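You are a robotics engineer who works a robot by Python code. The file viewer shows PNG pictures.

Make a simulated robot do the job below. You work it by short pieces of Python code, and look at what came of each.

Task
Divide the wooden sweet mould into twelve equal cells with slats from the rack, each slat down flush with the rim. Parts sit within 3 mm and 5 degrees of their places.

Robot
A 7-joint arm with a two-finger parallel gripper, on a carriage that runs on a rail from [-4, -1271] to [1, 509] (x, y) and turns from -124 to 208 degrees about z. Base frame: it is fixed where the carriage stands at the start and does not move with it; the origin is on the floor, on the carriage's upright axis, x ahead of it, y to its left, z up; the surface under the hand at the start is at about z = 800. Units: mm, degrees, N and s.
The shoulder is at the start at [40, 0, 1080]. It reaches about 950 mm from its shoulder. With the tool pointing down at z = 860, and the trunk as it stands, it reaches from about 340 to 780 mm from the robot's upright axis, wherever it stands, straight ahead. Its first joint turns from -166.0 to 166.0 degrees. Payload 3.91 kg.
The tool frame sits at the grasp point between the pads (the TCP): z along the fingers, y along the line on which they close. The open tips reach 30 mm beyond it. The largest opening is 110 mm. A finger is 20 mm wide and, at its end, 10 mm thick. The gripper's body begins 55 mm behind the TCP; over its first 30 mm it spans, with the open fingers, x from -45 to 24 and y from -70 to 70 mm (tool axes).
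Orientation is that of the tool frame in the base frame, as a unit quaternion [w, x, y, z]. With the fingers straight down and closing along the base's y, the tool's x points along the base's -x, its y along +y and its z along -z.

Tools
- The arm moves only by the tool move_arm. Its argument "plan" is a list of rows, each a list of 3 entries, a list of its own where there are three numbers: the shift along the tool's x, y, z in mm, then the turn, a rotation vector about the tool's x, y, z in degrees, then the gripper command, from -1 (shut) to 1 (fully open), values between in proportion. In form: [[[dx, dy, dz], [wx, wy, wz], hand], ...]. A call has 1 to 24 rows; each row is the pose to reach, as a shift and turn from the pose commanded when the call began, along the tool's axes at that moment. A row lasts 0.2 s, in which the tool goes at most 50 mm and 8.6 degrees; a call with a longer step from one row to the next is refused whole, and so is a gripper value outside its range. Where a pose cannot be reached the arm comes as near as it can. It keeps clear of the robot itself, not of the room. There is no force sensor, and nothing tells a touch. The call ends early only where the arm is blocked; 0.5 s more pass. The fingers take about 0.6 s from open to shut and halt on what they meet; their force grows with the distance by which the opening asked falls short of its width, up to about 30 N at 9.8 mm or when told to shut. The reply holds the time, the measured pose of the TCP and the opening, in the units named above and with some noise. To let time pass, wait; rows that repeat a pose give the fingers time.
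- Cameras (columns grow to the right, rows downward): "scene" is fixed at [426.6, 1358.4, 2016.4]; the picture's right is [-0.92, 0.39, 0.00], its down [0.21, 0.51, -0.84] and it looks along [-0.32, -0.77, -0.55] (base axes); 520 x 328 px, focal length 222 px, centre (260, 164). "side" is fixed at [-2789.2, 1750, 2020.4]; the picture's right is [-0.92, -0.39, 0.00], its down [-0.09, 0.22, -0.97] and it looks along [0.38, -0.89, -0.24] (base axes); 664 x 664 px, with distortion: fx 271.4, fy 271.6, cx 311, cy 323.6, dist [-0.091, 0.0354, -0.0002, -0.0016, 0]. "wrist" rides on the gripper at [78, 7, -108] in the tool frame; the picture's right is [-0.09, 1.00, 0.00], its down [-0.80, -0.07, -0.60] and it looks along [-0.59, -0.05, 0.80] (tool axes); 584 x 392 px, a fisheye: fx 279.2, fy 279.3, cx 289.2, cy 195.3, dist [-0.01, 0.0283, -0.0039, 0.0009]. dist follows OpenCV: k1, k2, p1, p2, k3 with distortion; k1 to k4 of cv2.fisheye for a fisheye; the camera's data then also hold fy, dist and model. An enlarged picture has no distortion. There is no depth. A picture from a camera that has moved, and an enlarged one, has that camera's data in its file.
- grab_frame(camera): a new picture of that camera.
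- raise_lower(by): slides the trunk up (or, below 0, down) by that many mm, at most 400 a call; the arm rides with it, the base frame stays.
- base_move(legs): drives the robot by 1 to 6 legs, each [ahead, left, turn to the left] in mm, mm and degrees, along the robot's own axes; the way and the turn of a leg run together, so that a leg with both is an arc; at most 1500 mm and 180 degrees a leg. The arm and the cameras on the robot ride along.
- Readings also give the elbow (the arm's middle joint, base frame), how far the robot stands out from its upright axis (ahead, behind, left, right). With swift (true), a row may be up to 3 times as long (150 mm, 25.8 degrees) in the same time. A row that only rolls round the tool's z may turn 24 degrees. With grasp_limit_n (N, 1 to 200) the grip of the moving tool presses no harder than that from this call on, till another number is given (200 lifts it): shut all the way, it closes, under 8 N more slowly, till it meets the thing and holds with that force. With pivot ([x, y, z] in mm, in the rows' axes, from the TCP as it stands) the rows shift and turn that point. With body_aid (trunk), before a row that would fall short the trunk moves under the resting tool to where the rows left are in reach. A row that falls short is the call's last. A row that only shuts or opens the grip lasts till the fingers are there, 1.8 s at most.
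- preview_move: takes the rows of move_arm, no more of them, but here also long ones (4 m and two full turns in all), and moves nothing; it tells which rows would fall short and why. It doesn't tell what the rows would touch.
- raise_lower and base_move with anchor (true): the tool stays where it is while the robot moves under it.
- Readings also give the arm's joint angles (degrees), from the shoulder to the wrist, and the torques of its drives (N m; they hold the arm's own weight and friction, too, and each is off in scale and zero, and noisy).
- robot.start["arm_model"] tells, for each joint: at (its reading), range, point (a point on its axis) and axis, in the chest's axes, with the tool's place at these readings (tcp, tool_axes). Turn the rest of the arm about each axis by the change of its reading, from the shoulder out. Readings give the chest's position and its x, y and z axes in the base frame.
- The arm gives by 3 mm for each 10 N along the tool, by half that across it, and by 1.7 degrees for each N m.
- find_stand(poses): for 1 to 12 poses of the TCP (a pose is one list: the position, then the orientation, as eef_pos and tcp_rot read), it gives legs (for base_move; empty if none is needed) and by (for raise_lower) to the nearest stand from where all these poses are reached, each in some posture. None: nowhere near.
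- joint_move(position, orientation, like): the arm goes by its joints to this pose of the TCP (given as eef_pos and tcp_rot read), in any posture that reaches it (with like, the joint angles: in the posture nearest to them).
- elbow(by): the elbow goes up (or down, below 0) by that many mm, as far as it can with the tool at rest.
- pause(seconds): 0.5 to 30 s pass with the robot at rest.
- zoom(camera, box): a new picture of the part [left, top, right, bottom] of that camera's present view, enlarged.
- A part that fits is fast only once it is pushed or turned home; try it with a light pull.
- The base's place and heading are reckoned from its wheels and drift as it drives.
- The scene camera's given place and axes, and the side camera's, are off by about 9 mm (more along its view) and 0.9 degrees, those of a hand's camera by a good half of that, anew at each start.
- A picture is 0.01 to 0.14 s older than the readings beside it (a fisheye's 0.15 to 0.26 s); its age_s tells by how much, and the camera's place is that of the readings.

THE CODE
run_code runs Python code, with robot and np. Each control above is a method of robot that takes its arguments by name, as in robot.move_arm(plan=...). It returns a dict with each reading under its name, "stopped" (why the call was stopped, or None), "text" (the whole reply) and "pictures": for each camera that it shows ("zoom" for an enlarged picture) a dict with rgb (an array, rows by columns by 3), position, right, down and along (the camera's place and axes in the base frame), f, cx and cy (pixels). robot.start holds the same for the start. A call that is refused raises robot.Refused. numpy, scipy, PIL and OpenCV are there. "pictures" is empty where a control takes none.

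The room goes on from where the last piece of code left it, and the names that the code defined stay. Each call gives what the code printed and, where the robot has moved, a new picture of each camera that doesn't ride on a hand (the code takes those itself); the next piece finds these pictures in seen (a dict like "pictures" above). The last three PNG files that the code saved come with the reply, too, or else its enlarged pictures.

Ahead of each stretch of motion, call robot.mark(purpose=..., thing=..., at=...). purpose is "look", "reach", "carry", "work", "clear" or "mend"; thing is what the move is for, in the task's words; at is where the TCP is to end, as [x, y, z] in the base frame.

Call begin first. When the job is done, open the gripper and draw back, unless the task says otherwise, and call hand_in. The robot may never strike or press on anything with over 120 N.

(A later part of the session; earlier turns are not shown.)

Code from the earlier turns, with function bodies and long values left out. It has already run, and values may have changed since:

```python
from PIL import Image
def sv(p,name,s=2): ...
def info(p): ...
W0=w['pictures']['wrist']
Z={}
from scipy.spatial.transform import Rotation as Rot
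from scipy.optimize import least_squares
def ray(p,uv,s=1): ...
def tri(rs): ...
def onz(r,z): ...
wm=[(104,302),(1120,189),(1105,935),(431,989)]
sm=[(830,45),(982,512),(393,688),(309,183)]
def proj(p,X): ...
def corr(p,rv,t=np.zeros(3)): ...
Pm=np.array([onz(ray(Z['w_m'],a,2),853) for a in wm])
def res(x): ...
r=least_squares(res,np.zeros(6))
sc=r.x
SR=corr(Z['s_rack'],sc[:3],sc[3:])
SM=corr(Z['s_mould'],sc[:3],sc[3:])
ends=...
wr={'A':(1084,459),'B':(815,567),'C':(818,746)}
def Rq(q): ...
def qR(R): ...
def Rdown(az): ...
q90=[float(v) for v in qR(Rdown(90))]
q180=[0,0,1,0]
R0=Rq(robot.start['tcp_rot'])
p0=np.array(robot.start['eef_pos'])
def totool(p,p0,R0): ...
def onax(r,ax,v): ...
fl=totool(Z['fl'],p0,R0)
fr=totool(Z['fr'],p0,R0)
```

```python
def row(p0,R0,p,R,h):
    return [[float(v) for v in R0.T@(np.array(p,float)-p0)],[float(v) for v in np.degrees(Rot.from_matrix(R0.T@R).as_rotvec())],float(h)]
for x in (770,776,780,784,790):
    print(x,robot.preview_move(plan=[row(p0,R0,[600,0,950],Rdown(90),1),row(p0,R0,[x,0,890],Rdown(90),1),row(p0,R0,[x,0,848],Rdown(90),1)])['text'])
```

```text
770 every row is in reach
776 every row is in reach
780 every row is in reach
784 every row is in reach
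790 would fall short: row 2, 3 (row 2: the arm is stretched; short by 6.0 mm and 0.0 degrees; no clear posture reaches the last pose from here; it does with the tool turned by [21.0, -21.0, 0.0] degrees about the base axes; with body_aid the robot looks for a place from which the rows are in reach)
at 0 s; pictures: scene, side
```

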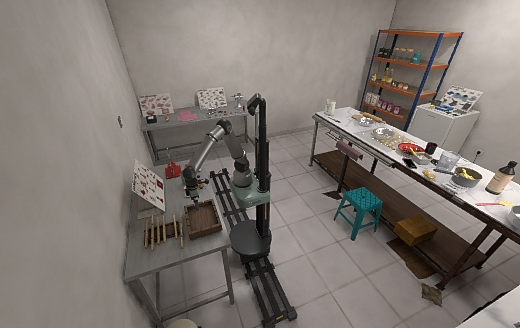

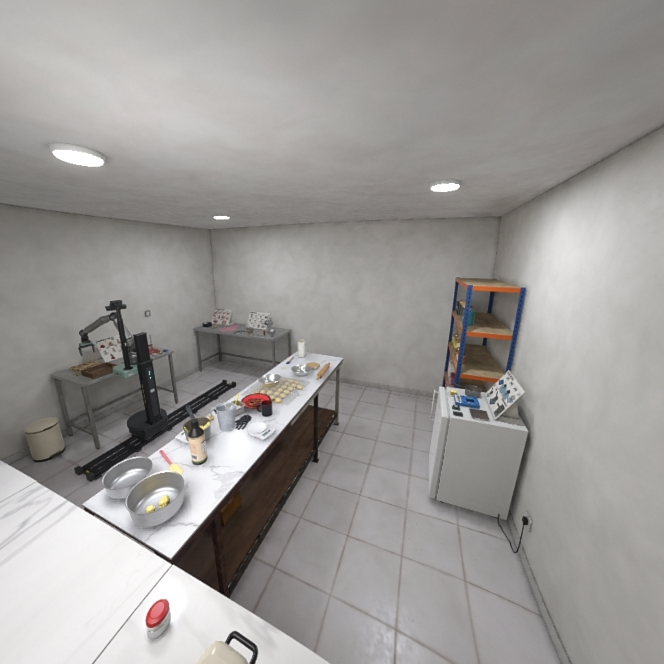

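```python
MOUNT_NOM=np.array([78,7,-108.])
V={}
def snap(name,boxes,rd=None):
    ims=[robot.zoom(camera='wrist',box=list(b))['pictures']['zoom'] for b in boxes]
    full=robot.grab_frame(camera='wrist')['pictures']['wrist']
    V[name]={'ims':ims,'full':full,'rd':rd}
    return V[name]
def brief(r): print({k:r.get(k) for k in('stopped','t','eef_pos','tcp_rot','width','joint angles','joint torques','robot x, y, heading','chest position')})
B0=[(95,0,225,100),(215,0,345,90),(115,80,235,180),(230,70,350,170),(180,140,290,250),(275,140,385,250)]
snap('v0',B0,robot.start)
robot.mark(purpose='reach',thing='slats in the rack',at=[424,256,1074])
r=robot.base_move(legs=[[0,170,0]],anchor=True); print(r['text'])
v=snap('v1',B0,r); print(info(v['full'])); sv(v['full'],'a.png',2)
```

```text
t: 3.9
eef_pos: [424.5, 248.9, 1073.1]
tcp_rot: [0.001, 0.002, 1.0, 0.0]
width: 109.9
joint angles: [-11.3, 5.9, 1.4, 119.2, -0.2, 54.9, 12.9]
joint torques: [2.36, -10.97, -0.54, -6.46, 0.08, 0.11, 0.16]
elbow: [114.4, 178.7, 1452.2]
trunk travel left (down, up): [-525.0, 65.0]
robot x, y, heading: [-0.6, 167.0, -0.3]
stands out: [475.0, 209.0, 554.0, 1647.0]
chest position: [-0.2, 166.6, 1079.7]
chest axes: [[1.0, -0.0047, -0.0001], [0.0047, 1.0, 0.0], [0.0001, 0.0, 1.0]]
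{'position': [346.1, 257.6, 1181.2], 'right': [0.0926, 0.9957, -0.0003], 'down': [0.802, -0.0744, 0.5926], 'along': [0.5899, -0.0551, -0.8055], 'f': 279.2, 'cx': 289.2, 'cy': 195.3, 'fy': 279.3, 'dist': [-0.01, 0.0283, -0.0039, 0.0009], 'model': 'fisheye', 'age_s': 0.193}
at 4 s; pictures: scene, side, a.png
```

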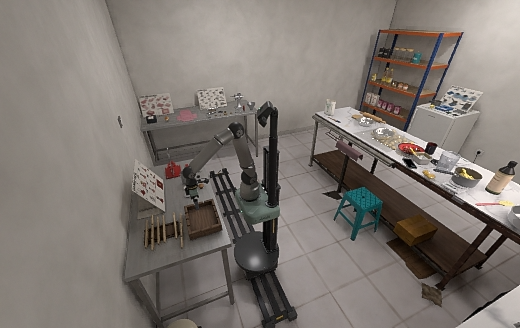

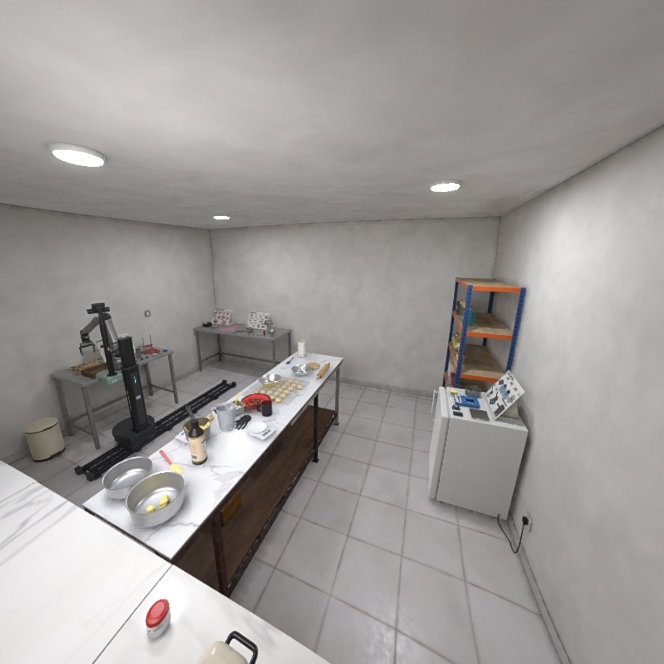

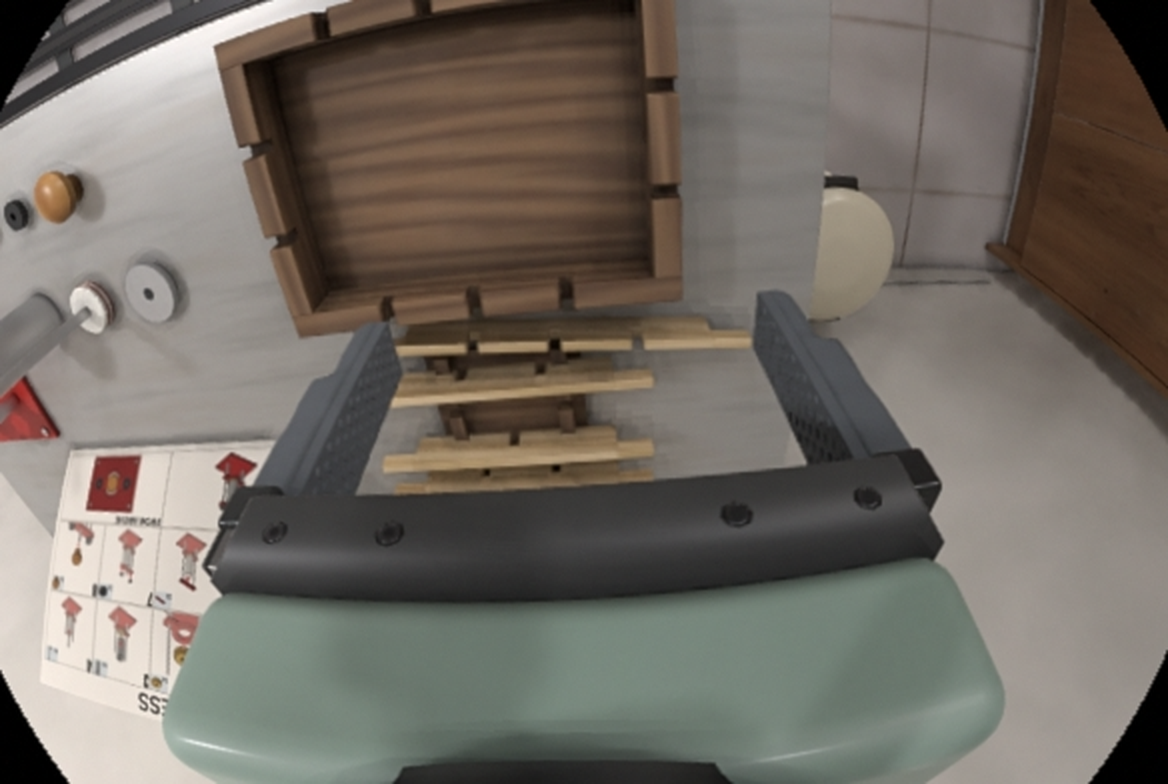

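```python
from scipy.spatial.transform import Slerp
S={'p':np.array([424.4,249.7,1073.1]),'R':Rdown(179.85),'h':1.0}
LOG=[]
def hw(wd): return wd/55.-1
def path(wps,vmax=40,wmax=8.0,n=None,blend=0,ease=True):
    """wps: list of (p,R,h). returns list of poses, evenly timed with soft ends"""
    P=[S['p']]+[np.array(w[0],float) for w in wps]; Rs=[S['R']]+[w[1] for w in wps]; H=[S['h']]+[w[2] for w in wps]
    c=[max(np.linalg.norm(P[i+1]-P[i])/vmax,np.degrees(Rot.from_matrix(Rs[i].T@Rs[i+1]).magnitude())/wmax,1e-3) for i in range(len(wps))]
    T=np.r_[0,np.cumsum(c)]
    if n is None: n=int(np.ceil(T[-1]+(1 if ease else 0)))
    wt=np.ones(n)
    if ease and n>2: wt[0]=wt[-1]=0.5
    ts=np.minimum(np.cumsum(wt)/wt.sum()*T[-1],T[-1])
    sl=Slerp(T,Rot.from_matrix(np.array(Rs))); P=np.array(P)
    return [(np.array([np.interp(t,T,P[:,k]) for k in range(3)]),sl(t).as_matrix(),float(np.interp(t,T,H))) for t in ts]
def run(poses,**kw):
    plan=[row(S['p'],S['R'],p,R,h) for p,R,h in poses]
    r=robot.move_arm(plan=plan,**kw)
    S['p'],S['R'],S['h']=poses[-1][0].copy(),poses[-1][1].copy(),poses[-1][2]
    e=np.array(r['eef_pos'])-S['p']; er=np.degrees(Rot.from_matrix(Rq(r['tcp_rot'])@S['R'].T).as_rotvec())
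    LOG.append((S['p'].copy(),S['R'].copy(),r))
    print('t',r['t'],'stopped',r['stopped'],'pos',r['eef_pos'],'err',e,'rot err',er,'width',r['width'],'\n q',r['joint angles'],'tau',r['joint torques'],'chest',r['chest position'])
    return r
robot.mark(purpose='reach',thing='first long slat',at=[565,250,842])
ps=path([([530,256,1000],Rdown(86),hw(40))]); print(len(ps))
r=run(ps); print(r['pictures'].keys())
v=snap('v2',[],r); print(info(v['full'])); sv(v['full'],'a.png',2)
```

```text
13
t 7.1 stopped None pos [530.4, 255.1, 1001.1] err [ 0.4 -0.9  1.1] rot err [-0.08  0.08 -0.3 ] width 40.1 
 q [-20.8, 26.1, -12.7, 104.0, 7.1, 50.8, 98.8] tau [2.29, -18.11, -1.44, -5.65, 0.04, -0.05, 0.14] chest [-0.4, 166.6, 1079.7]
dict_keys([])
{'position': [543.0, 332.7, 1109.9], 'right': [0.987, -0.1609, -0.0026], 'down': [-0.1275, -0.7921, 0.5968], 'along': [-0.098, -0.5887, -0.8023], 'f': 279.2, 'cx': 289.2, 'cy': 195.3, 'fy': 279.3, 'dist': [-0.01, 0.0283, -0.0039, 0.0009], 'model': 'fisheye', 'age_s': 0.189}
at 7 s; pictures: scene, side, a.png
```

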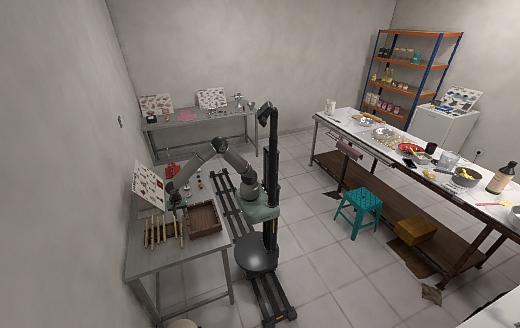

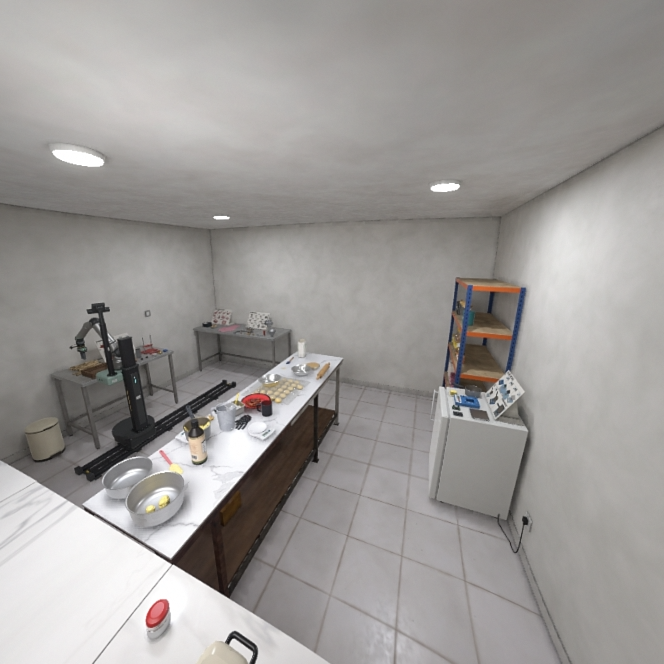

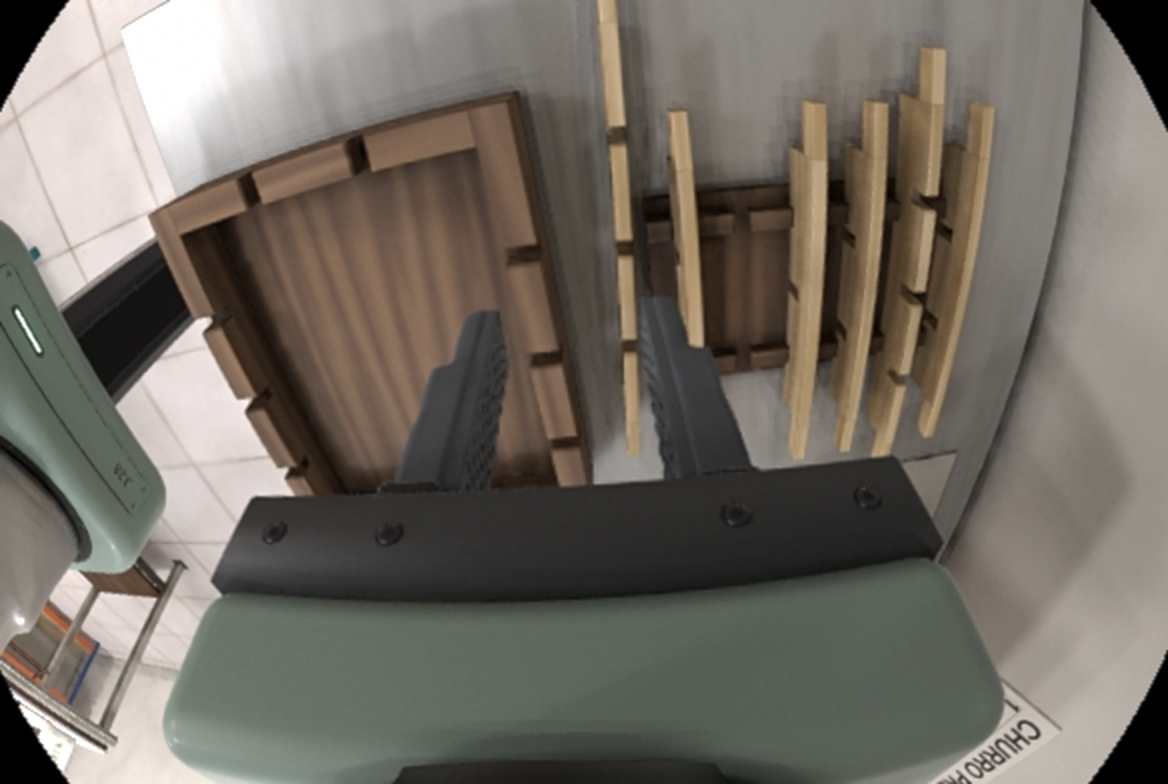

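```python
B2=[(65,70,185,190),(165,35,285,155),(90,140,200,250),(230,110,350,240),(270,0,380,110),(385,15,505,135),(380,120,500,240),(300,40,410,190)]
v=snap('v2',B2,r)
def mosaic(ims,name,cols=2,s=1):
    a=[i['rgb'] if isinstance(i,dict) else i for i in ims]
    while len(a)%cols: a.append(np.zeros_like(a[0]))
    m=np.vstack([np.hstack(a[i:i+cols]) for i in range(0,len(a),cols)])
    im=Image.fromarray(m); im.resize((int(im.width*s),int(im.height*s)),Image.LANCZOS).save(name)
mosaic(v['ims'][:4],'a.png'); mosaic(v['ims'][4:],'b.png'); mosaic(V['v1']['ims'],'c.png',3)
print([round(i['f']) for i in v['ims']])
```

```text
[796, 1053, 1068, 1205, 1042, 719, 929, 898]
at 7 s; pictures: a.png, b.png, c.png
```

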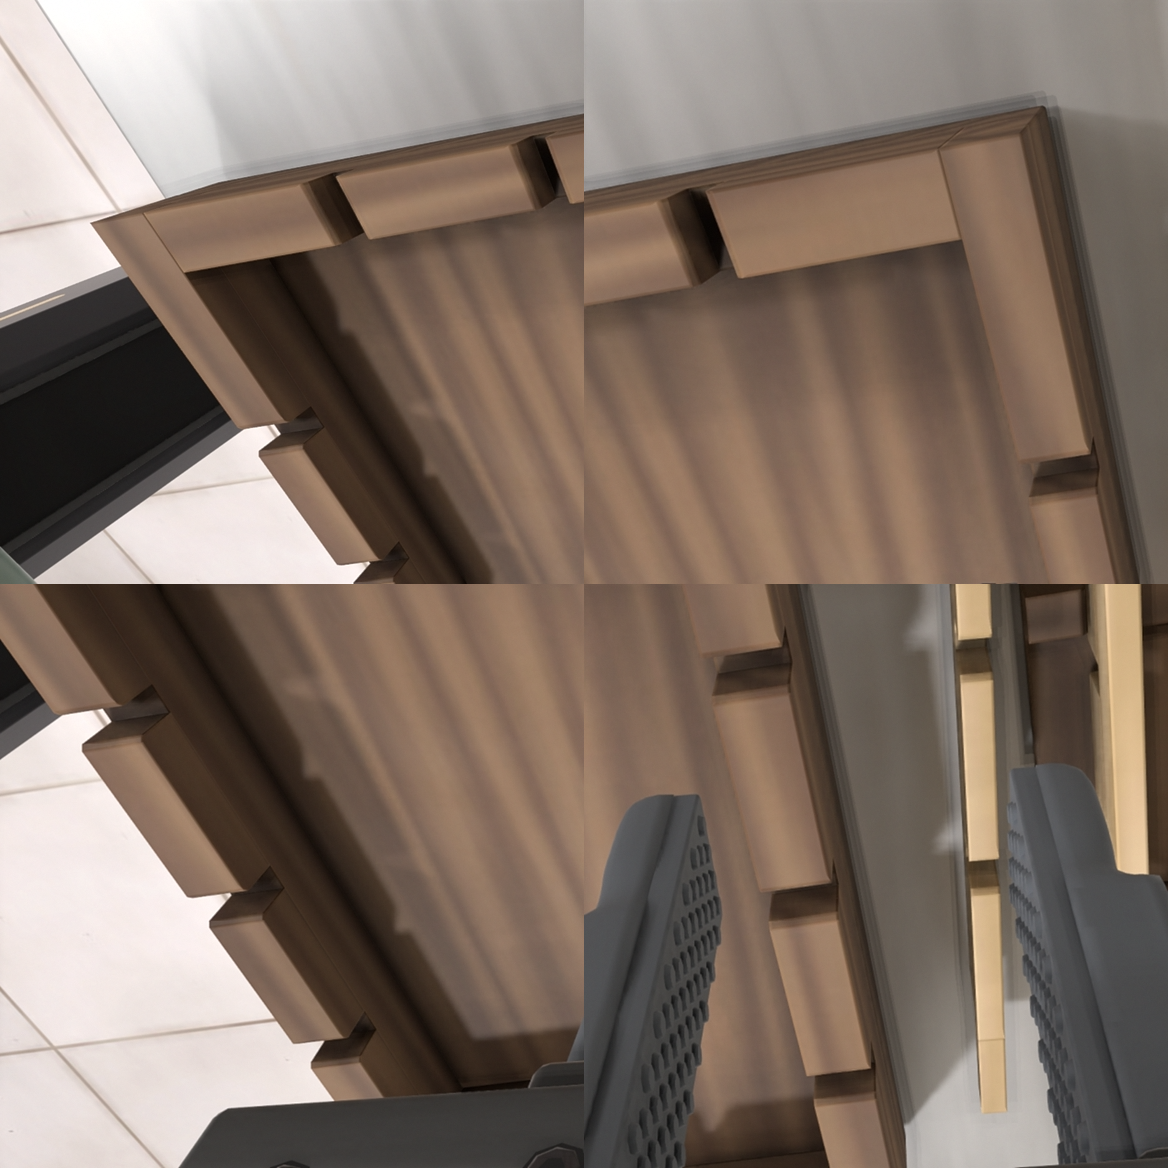

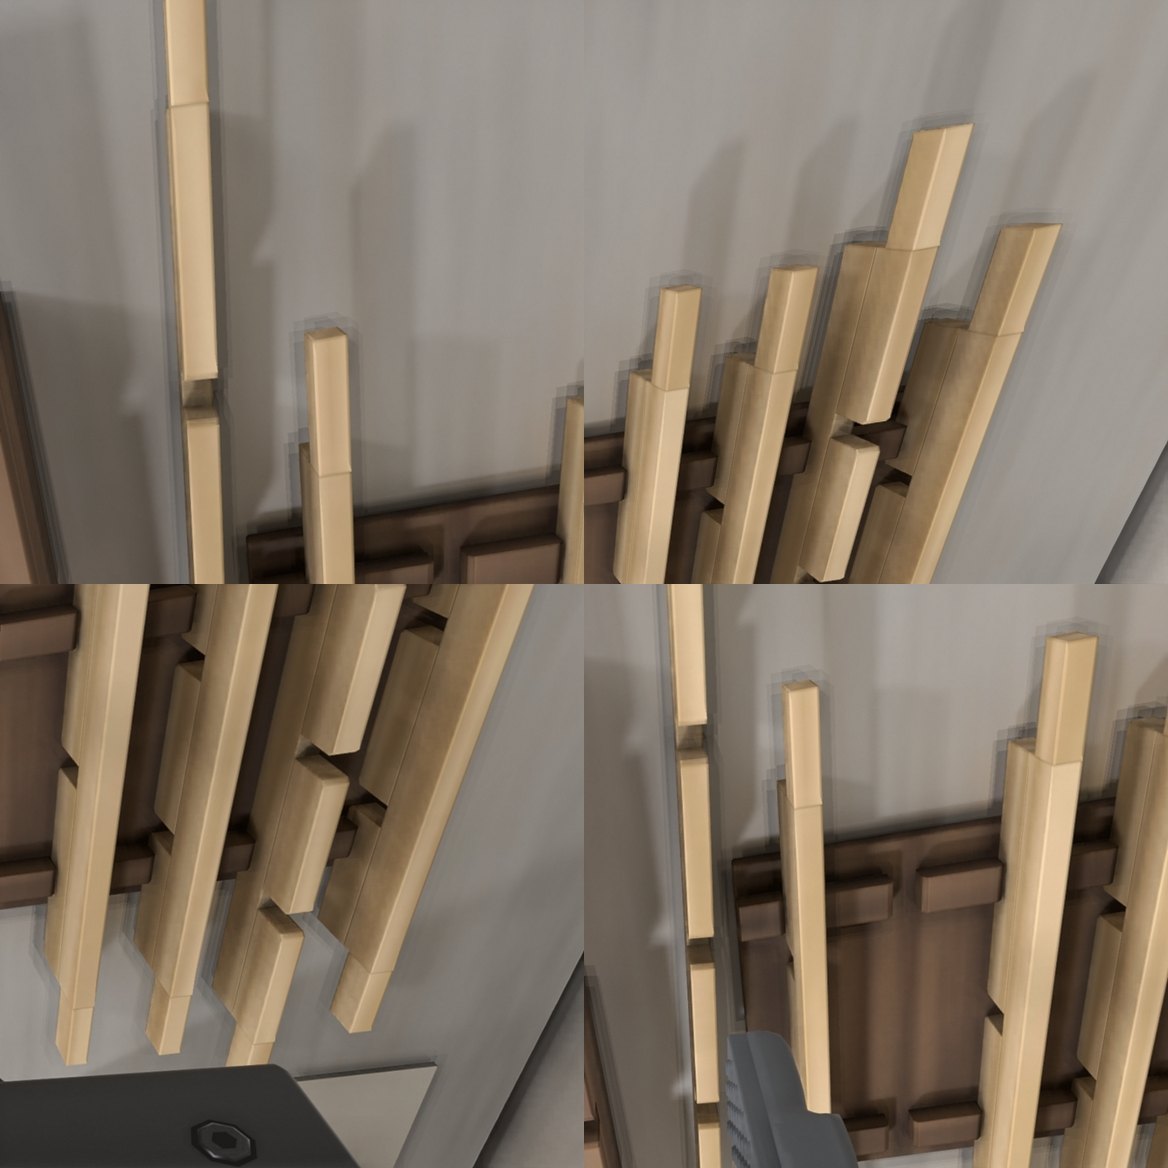

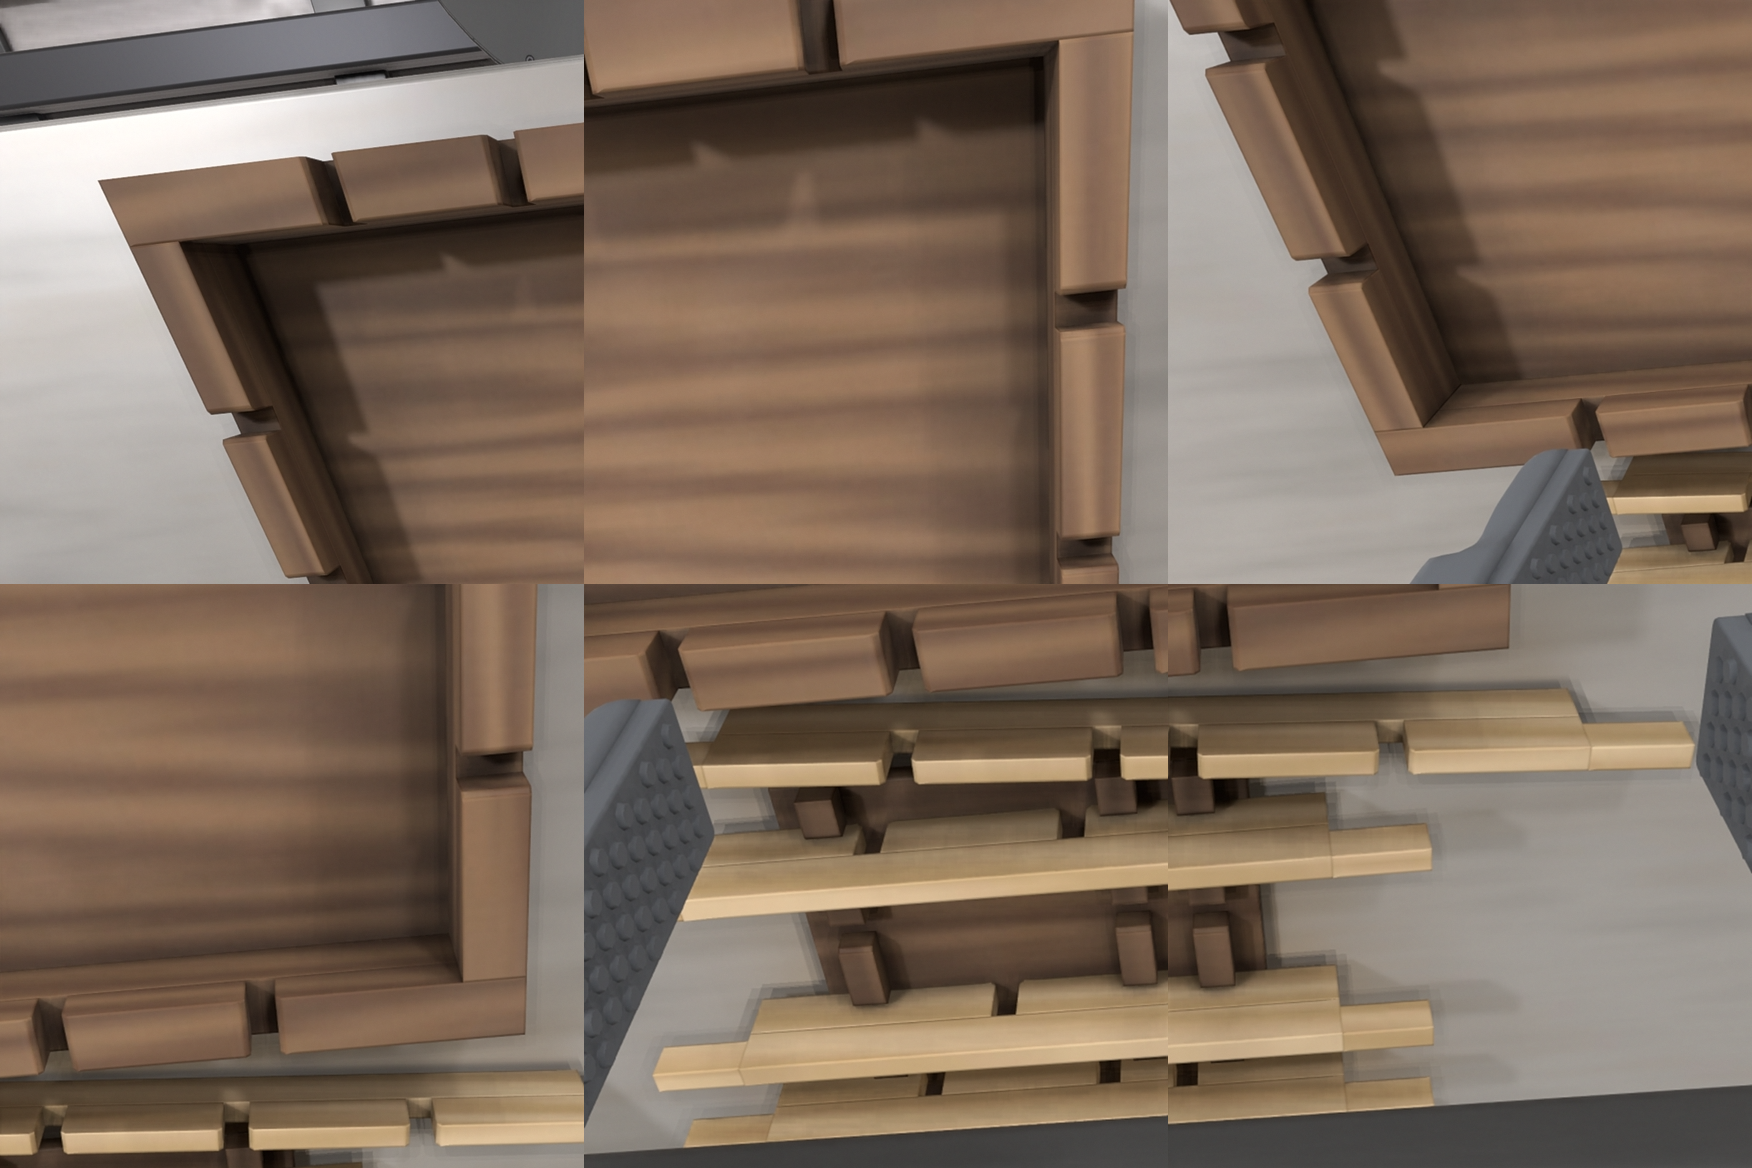

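```python
# nominal camera axes in the tool frame (cols right, down, along), from the start picture and arm model
Rt0=np.array(robot.start['arm_model']['tool_axes']).T
def camR(p):
    M=np.stack([p['right'],p['down'],p['along']],1); U,_,Vt=np.linalg.svd(M); return U@Vt
def fk(rd):
    am=robot.start['arm_model']; R=np.array(am['tool_axes']).T.copy(); p=np.array(am['tcp'],float)
    for j in range(6,-1,-1):
        a=np.array(am['axis'][j]); a=a/np.linalg.norm(a); c=np.array(am['point'][j])
        Q=Rot.from_rotvec(a*np.radians(rd['joint angles'][j]-am['at'][j])).as_matrix()
        p=c+Q@(p-c); R=Q@R
    C=np.array(rd['chest axes']).T
    return np.array(rd['chest position'])+C@p, C@R
for k in V:
    rd=V[k]['rd']; f=V[k]['full']; pf,Rf=fk(rd); Rr=Rq(rd['tcp_rot'])
    print(k,'fk',pf,'eef',rd['eef_pos'],'cam in tool(rd)',Rr.T@(f['position']-rd['eef_pos']),'(fk)',Rf.T@(f['position']-pf))
    print('   ',np.degrees(Rot.from_matrix(Rr.T@camR(f)).as_rotvec()),np.degrees(Rot.from_matrix(Rf.T@camR(f)).as_rotvec()),np.degrees(Rot.from_matrix(Rf@Rr.T).as_rotvec()))
RC=Rot.from_matrix([Rq(V[k]['rd']['tcp_rot']).T@camR(V[k]['full']) for k in V]).mean().as_matrix()
PC=np.array([78.3,7.0,-108.4])
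def toolpose(v):  # tool pose: mean of the readings and of the camera's data
    f=v['full']; Rc=camR(f)@RC.T; pc=f['position']-Rc@PC
    Rr=Rq(v['rd']['tcp_rot']); R=Rot.from_matrix([Rc,Rr]).mean().as_matrix()
    return (pc+np.array(v['rd']['eef_pos']))/2,R
def rv(x): return Rot.from_rotvec(np.radians(x)).as_matrix()
def Rz(a): return rv(np.array([0,0,a]))
def pj(im,pc,Rc,X):
    Y=(np.atleast_2d(X)-pc)@Rc
    return np.stack([im['cx']+im['f']*Y[:,0]/Y[:,2],im['cy']+im['f']*Y[:,1]/Y[:,2]],1)
V['v0']['ims']+= [Z['w_m'],Z['fl'],Z['fr']]
h2=lambda u,v:((u+.5)/2-.5,(v+.5)/2-.5)
# observations: view, image, kind, spec, uv
OB=[('v1',0,'M',(-1,-1,0,0),(99,180)),('v1',0,'M',(-1,-1,1,1),(180,241)),('v1',0,'M',(-1,-1,1,0),(131,246)),
('v1',1,'M',(-1,1,1,1),(475,41)),('v1',1,'M',(-1,1,1,0),(549,31)),
('v1',2,'M',(1,-1,0,0),(228,475)),('v1',2,'M',(1,-1,1,1),(255,427)),('v1',2,'M',(1,-1,1,0),(208,431)),
('v1',3,'M',(1,1,0,0),(525,449)),('v1',3,'M',(1,1,1,1),(464,397)),('v1',3,'M',(1,1,1,0),(526,393)),
('v2',0,'M',(-1,1,0,0),(91,221)),('v2',0,'M',(-1,1,1,1),(185,272)),('v2',0,'M',(-1,1,1,0),(143,212)),
('v2',1,'M',(1,1,0,0),(435,135)),('v2',1,'M',(1,1,1,1),(377,239)),('v2',1,'M',(1,1,1,0),(356,149)),('v2',1,'T',(1,1),(459,106)),
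('v1',5,'A',(1,-1),(525,160)),('v1',5,'A',(1,1),(524,181)),('v1',5,'B',(1,-1),(263,264)),('v1',5,'B',(1,1),(263,285)),('v1',5,'C',(1,-1),(265,440)),('v1',5,'C',(1,1),(265,460)),
('v1',4,'C',(-1,-1),(70,488)),('v1',4,'C',(-1,1),(76,506)),
('v2',3,'A',(-1,-1),(398,529)),('v2',3,'A',(-1,1),(422,527)),('v2',4,'B',(1,-1),(313,339)),('v2',4,'B',(1,1),(347,335)),
('v2',5,'C',(1,-1),(91,291)),('v2',5,'C',(1,1),(117,288)),('v2',5,'D',(1,-1),(208,270)),('v2',5,'D',(1,1),(234,267)),
('v2',5,'E',(1,-1),(361,128)),('v2',5,'E',(1,1),(389,125)),('v2',5,'F',(1,-1),(453,226)),('v2',5,'F',(1,1),(478,224)),
('v2',6,'C',(-1,-1),(67,481)),('v2',6,'C',(-1,1),(86,479)),('v2',6,'D',(-1,-1),(160,471)),('v2',6,'D',(-1,1),(178,469)),('v2',6,'F',(-1,-1),(352,449)),('v2',6,'F',(-1,1),(370,447)),
('v0',7,'G',(1,-55),h2(789,184)),('v0',7,'G',(-1,-55),h2(877,445)),('v0',8,'G',(1,55),h2(198,221)),('v0',8,'G',(-1,55),h2(164,492)),
('v2',3,'G',(1,-20),(114,211)),('v2',3,'G',(-1,-20),(138,331)),('v2',3,'G',(1,20),(427,185)),('v2',3,'G',(-1,20),(424,306))]
PAR={'mt':([0,0,0],5),'mr':([0,0,0],0.5),'M':([412,172,0],50),'rim':([853],20),'tab':([800],20),'dim':([217,277,18],20),'th':([8],5),'LL':([300],20),'LS':([240],20),'zA':([829],20),'zR':([837],20),
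'A':([562,219,-4],10),'B':([598,170,0],[10,10,.5]),'C':([670,170,0],[10,10,.5]),'D':([706,170,0],[10,10,.5]),'E':([742,170,0],[10,10,.5]),'F':([778,170,0],[10,10,.5]),'pad':([9.7,0,30],[.4,.7,.7]),
'dv1':([0]*6,[.6]*3+[.1]*3),'dv2':([0]*6,[.6]*3+[.1]*3),'dv0':([0]*6,[3]*3+[.4]*3)}
def pack(PAR):
    idx={};x=[];s=[]
    for k,(v,sg) in PAR.items():
        idx[k]=slice(len(x),len(x)+len(v)); x+=list(v); s+=list(np.broadcast_to(sg,len(v)))
    return idx,np.array(x,float),np.array(s,float)
def cam(name,P):
    p,R=TP[name]; d=P.get('d'+name,np.zeros(6)); p=p+d[:3]; R=rv(d[3:])@R
    return p+R@(PC+P['mt']),R@rv(P['mr'])@RC
def point(kind,sp,P):
    if kind in 'MT':
        W_,L_,t=P['dim']; ix,iy=(sp[2],sp[3]) if kind=='M' else (0,0)
        return Rz(P['M'][2])@np.array([sp[0]*(W_/2-ix*t),sp[1]*(L_/2-iy*t),0])+[P['M'][0],P['M'][1],P['rim'][0] if kind=='M' else P['tab'][0]]
    if kind=='G': return np.array([sp[0]*P['pad'][0],sp[1]+np.sign(sp[1])*P['pad'][1],P['pad'][2]])
    L_=P['LL'][0] if kind in 'AE' else P['LS'][0]; s=P[kind]
    return Rz(s[2])@np.array([sp[1]*P['th'][0]/2,sp[0]*L_/2,0])+[s[0],s[1],P['zA'][0] if kind=='A' else P['zR'][0]]
def solve(PAR,OB,extra=None,verbose=True):
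    global TP
    TP={k:toolpose(V[k]) for k in V}
    idx,x0,sg=pack(PAR)
    def f(x):
        P={k:x[i] for k,i in idx.items()}; out=[]; C={k:cam(k,P) for k in V}
        for vn,ii,kind,sp,uv in OB:
            pc,Rc=(PC+P['mt'],rv(P['mr'])@RC) if kind=='G' else C[vn]
            out.append((pj(V[vn]['ims'][ii],pc,Rc,point(kind,sp,P))[0]-uv)/(2.5 if kind=='G' else 1.0))
        out.append((x-x0)/sg)
        if extra: out.append(extra(P,C))
        return np.concatenate(out)
    r=least_squares(f,x0,loss='soft_l1',f_scale=2); sd=np.sqrt(np.diag(np.linalg.inv(r.jac.T@r.jac)))
    P={k:r.x[i] for k,i in idx.items()}
    if verbose:
        for k,i in idx.items(): print(k,r.x[i],'+-',sd[i])
    return P,r
P,rr=solve(PAR,OB); print(rr.fun[:2*len(OB)].reshape(-1,2).T)
```

```text
v0 fk [ 423.88  255.24 1072.82] eef [424.0, 256.5, 1073.8] cam in tool(rd) [  78.7    6.  -109.5] (fk) [  78.61    7.12 -110.47]
    [-27.6  -30.27  91.57] [-27.61 -30.24  91.44] [ 0.02  0.01 -0.13]
v1 fk [ 423.59  250.45 1072.6 ] eef [424.5, 248.9, 1073.1] cam in tool(rd) [  78.22    8.39 -108.26] (fk) [  77.55    6.63 -108.59]
    [-27.39 -29.98  91.57] [-27.53 -30.01  91.43] [-0.02  0.12 -0.13]
v2 fk [ 530.58  257.2  1000.59] eef [530.4, 255.1, 1001.1] cam in tool(rd) [  78.17    6.6  -108.92] (fk) [  76.06    6.61 -109.43]
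    [-27.62 -30.24  91.37] [-27.63 -30.24  91.45] [0.01 0.03 0.07]
mt [ 4.48  1.03 -5.01] +- [0.63 0.41 1.13]
mr [-0.4   0.35 -0.19] +- [0.1  0.14 0.15]
M [404.  177.8  -0.1] +- [0.66 0.75 0.16]
rim [862.59] +- [1.52]
tab [809.06] +- [3.03]
dim [212.96 272.25  17.61] +- [1.1  1.43 0.14]
th [7.5] +- [0.15]
LL [303.78] +- [9.87]
LS [236.53] +- [1.33]
zA [831.61] +- [7.61]
zR [845.59] +- [1.81]
A [554.89 222.56  -4.59] +- [2.44 2.37 0.78]
B [587.14 177.07  -0.1 ] +- [1.32 0.87 0.49]
C [658.31 177.16   0.04] +- [1.22 0.94 0.17]
D [693.94 177.14  -0.05] +- [1.44 1.01 0.18]
E [729.64 172.85  -0.07] +- [2.15 4.95 0.49]
F [765.65 177.04  -0.05] +- [1.88 1.14 0.19]
pad [ 9.6   0.49 30.12] +- [0.14 0.27 0.7 ]
dv1 [-0.25  0.27  0.37  0.06 -0.04  0.02] +- [0.59 0.52 0.52 0.09 0.09 0.07]
dv2 [ 0.49 -0.4  -0.4   0.06  0.03  0.01] +- [0.63 0.53 0.52 0.1  0.09 0.07]
dv0 [0. 0. 0. 0. 0. 0.] +- [3.  3.  3.  0.4 0.4 0.4]
[[ 0.79 -0.38 -0.01  0.35  0.17 -0.37  0.65 -0.66 -0.6  -1.11 -0.05 -0.02 -1.03  0.93  0.77 -0.14 -1.93  0.61  1.77 -1.81  0.36  0.56  0.69  0.9  -0.99 -0.27
   0.22 -0.17  0.68 -0.18  0.99 -0.85  0.64 -0.5   0.12 -0.09 -0.58  0.74 -0.15  0.24 -0.93  0.79 -1.33  1.11 -0.37 -0.45 -0.18  0.04  0.55  0.07 -1.27  0.96]
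 [ 0.4  -0.04  0.52 -1.17  0.39 -1.01 -0.04  0.    0.4   1.01 -0.26  0.99 -0.65  0.23 -1.15 -0.18 -0.09  0.47 -0.44  0.42 -0.01 -0.55  1.52 -1.56  1.31 -0.85
  -0.28  0.29  1.36 -0.51  0.84 -0.5   1.04 -0.39  1.17 -1.14  1.76 -0.93  0.17 -0.07 -0.4  -0.66 -0.26 -0.6  -0.03  0.15  0.37 -0.26 -0.58 -0.52  0.02  0.85]]
at 7 s; pictures: none, as the robot has not moved
```

```python
ps=path([([557.3,252.4,905],Rdown(85.6),hw(22))],vmax=35); print(len(ps))
r=run(ps)
v=snap('v3',[],r); print(info(v['full'])); sv(v['full'],'a.png',2)
```

```text
4
t 8.4 stopped None pos [557.0, 253.8, 907.2] err [-0.3  1.4  2.2] rot err [-0.08  0.08 -0.38] width 21.9 
 q [-18.3, 37.8, -11.1, 101.9, 10.3, 41.3, 96.2] tau [1.97, -20.58, -1.6, -4.9, 0.1, -0.05, 0.17] chest [-0.3, 166.7, 1079.7]
{'position': [570.4, 330.1, 1015.3], 'right': [0.9853, -0.1709, -0.0015], 'down': [-0.1366, -0.7925, 0.5944], 'along': [-0.1028, -0.5854, -0.8041], 'f': 279.2, 'cx': 289.2, 'cy': 195.3, 'fy': 279.3, 'dist': [-0.01, 0.0283, -0.0039, 0.0009], 'model': 'fisheye', 'age_s': 0.191}
at 8 s; pictures: scene, side, a.png
```

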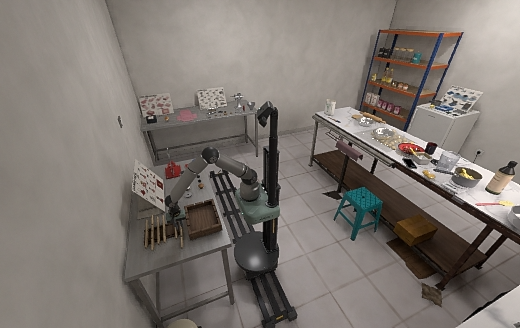

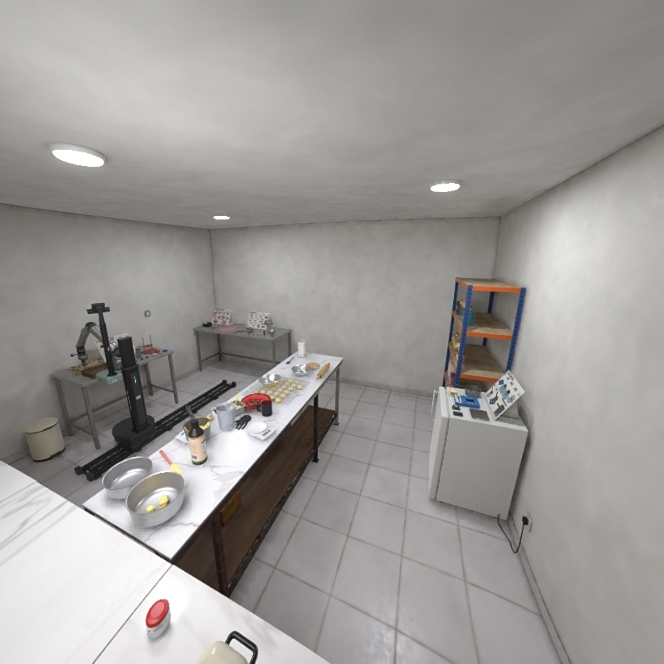

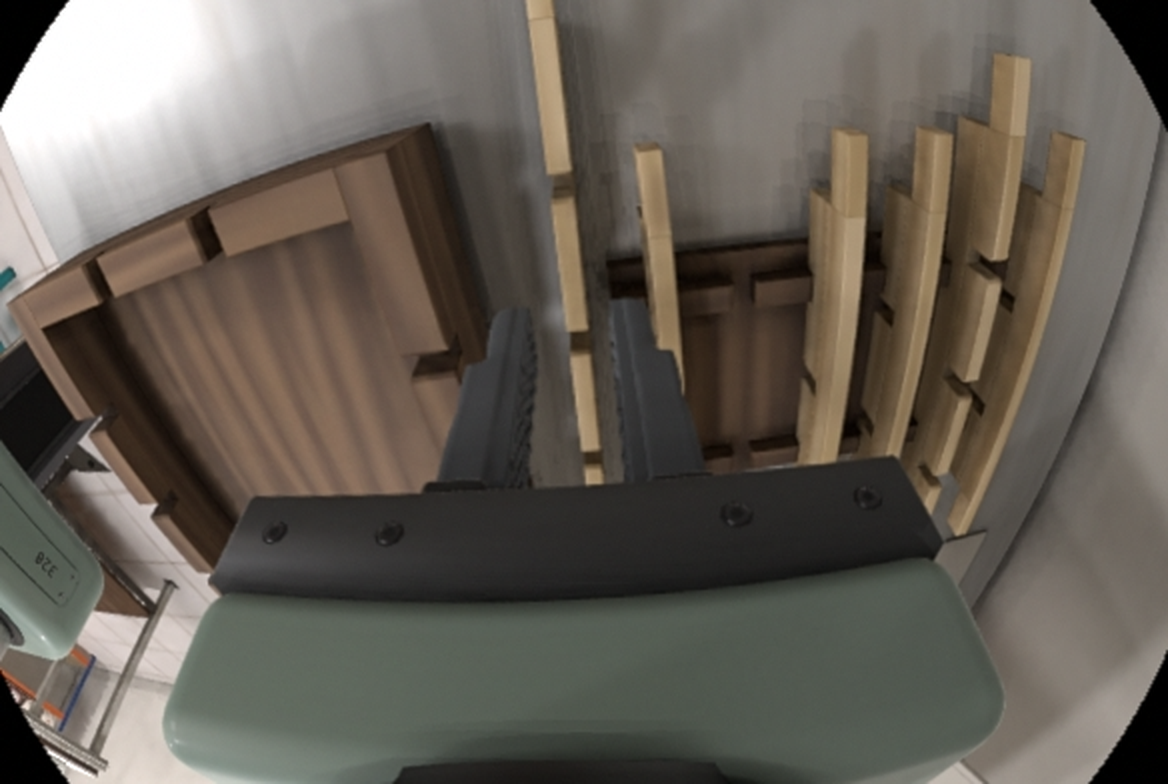

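```python
B3=[(0,95,110,205),(140,45,250,155),(200,0,340,20),(230,70,350,190),(400,20,550,130),(235,135,345,245),(30,180,130,290),(170,130,270,230),(390,130,520,270)]
v=snap('v3',B3,r); print([round(i['f']) for i in v['ims']])
TP={k:toolpose(V[k]) for k in V}
mosaic(v['ims'][:4],'a.png'); mosaic(v['ims'][4:8],'b.png')
print(Rq(r['tcp_rot']).T@(v['full']['position']-r['eef_pos']), fk(r)[0])
```

```text
[589, 1117, 940, 1239, 488, 1440, 785, 1475, 796]
[  76.99    6.85 -108.22] [556.41 254.21 906.21]
at 8 s; pictures: a.png, b.png
```

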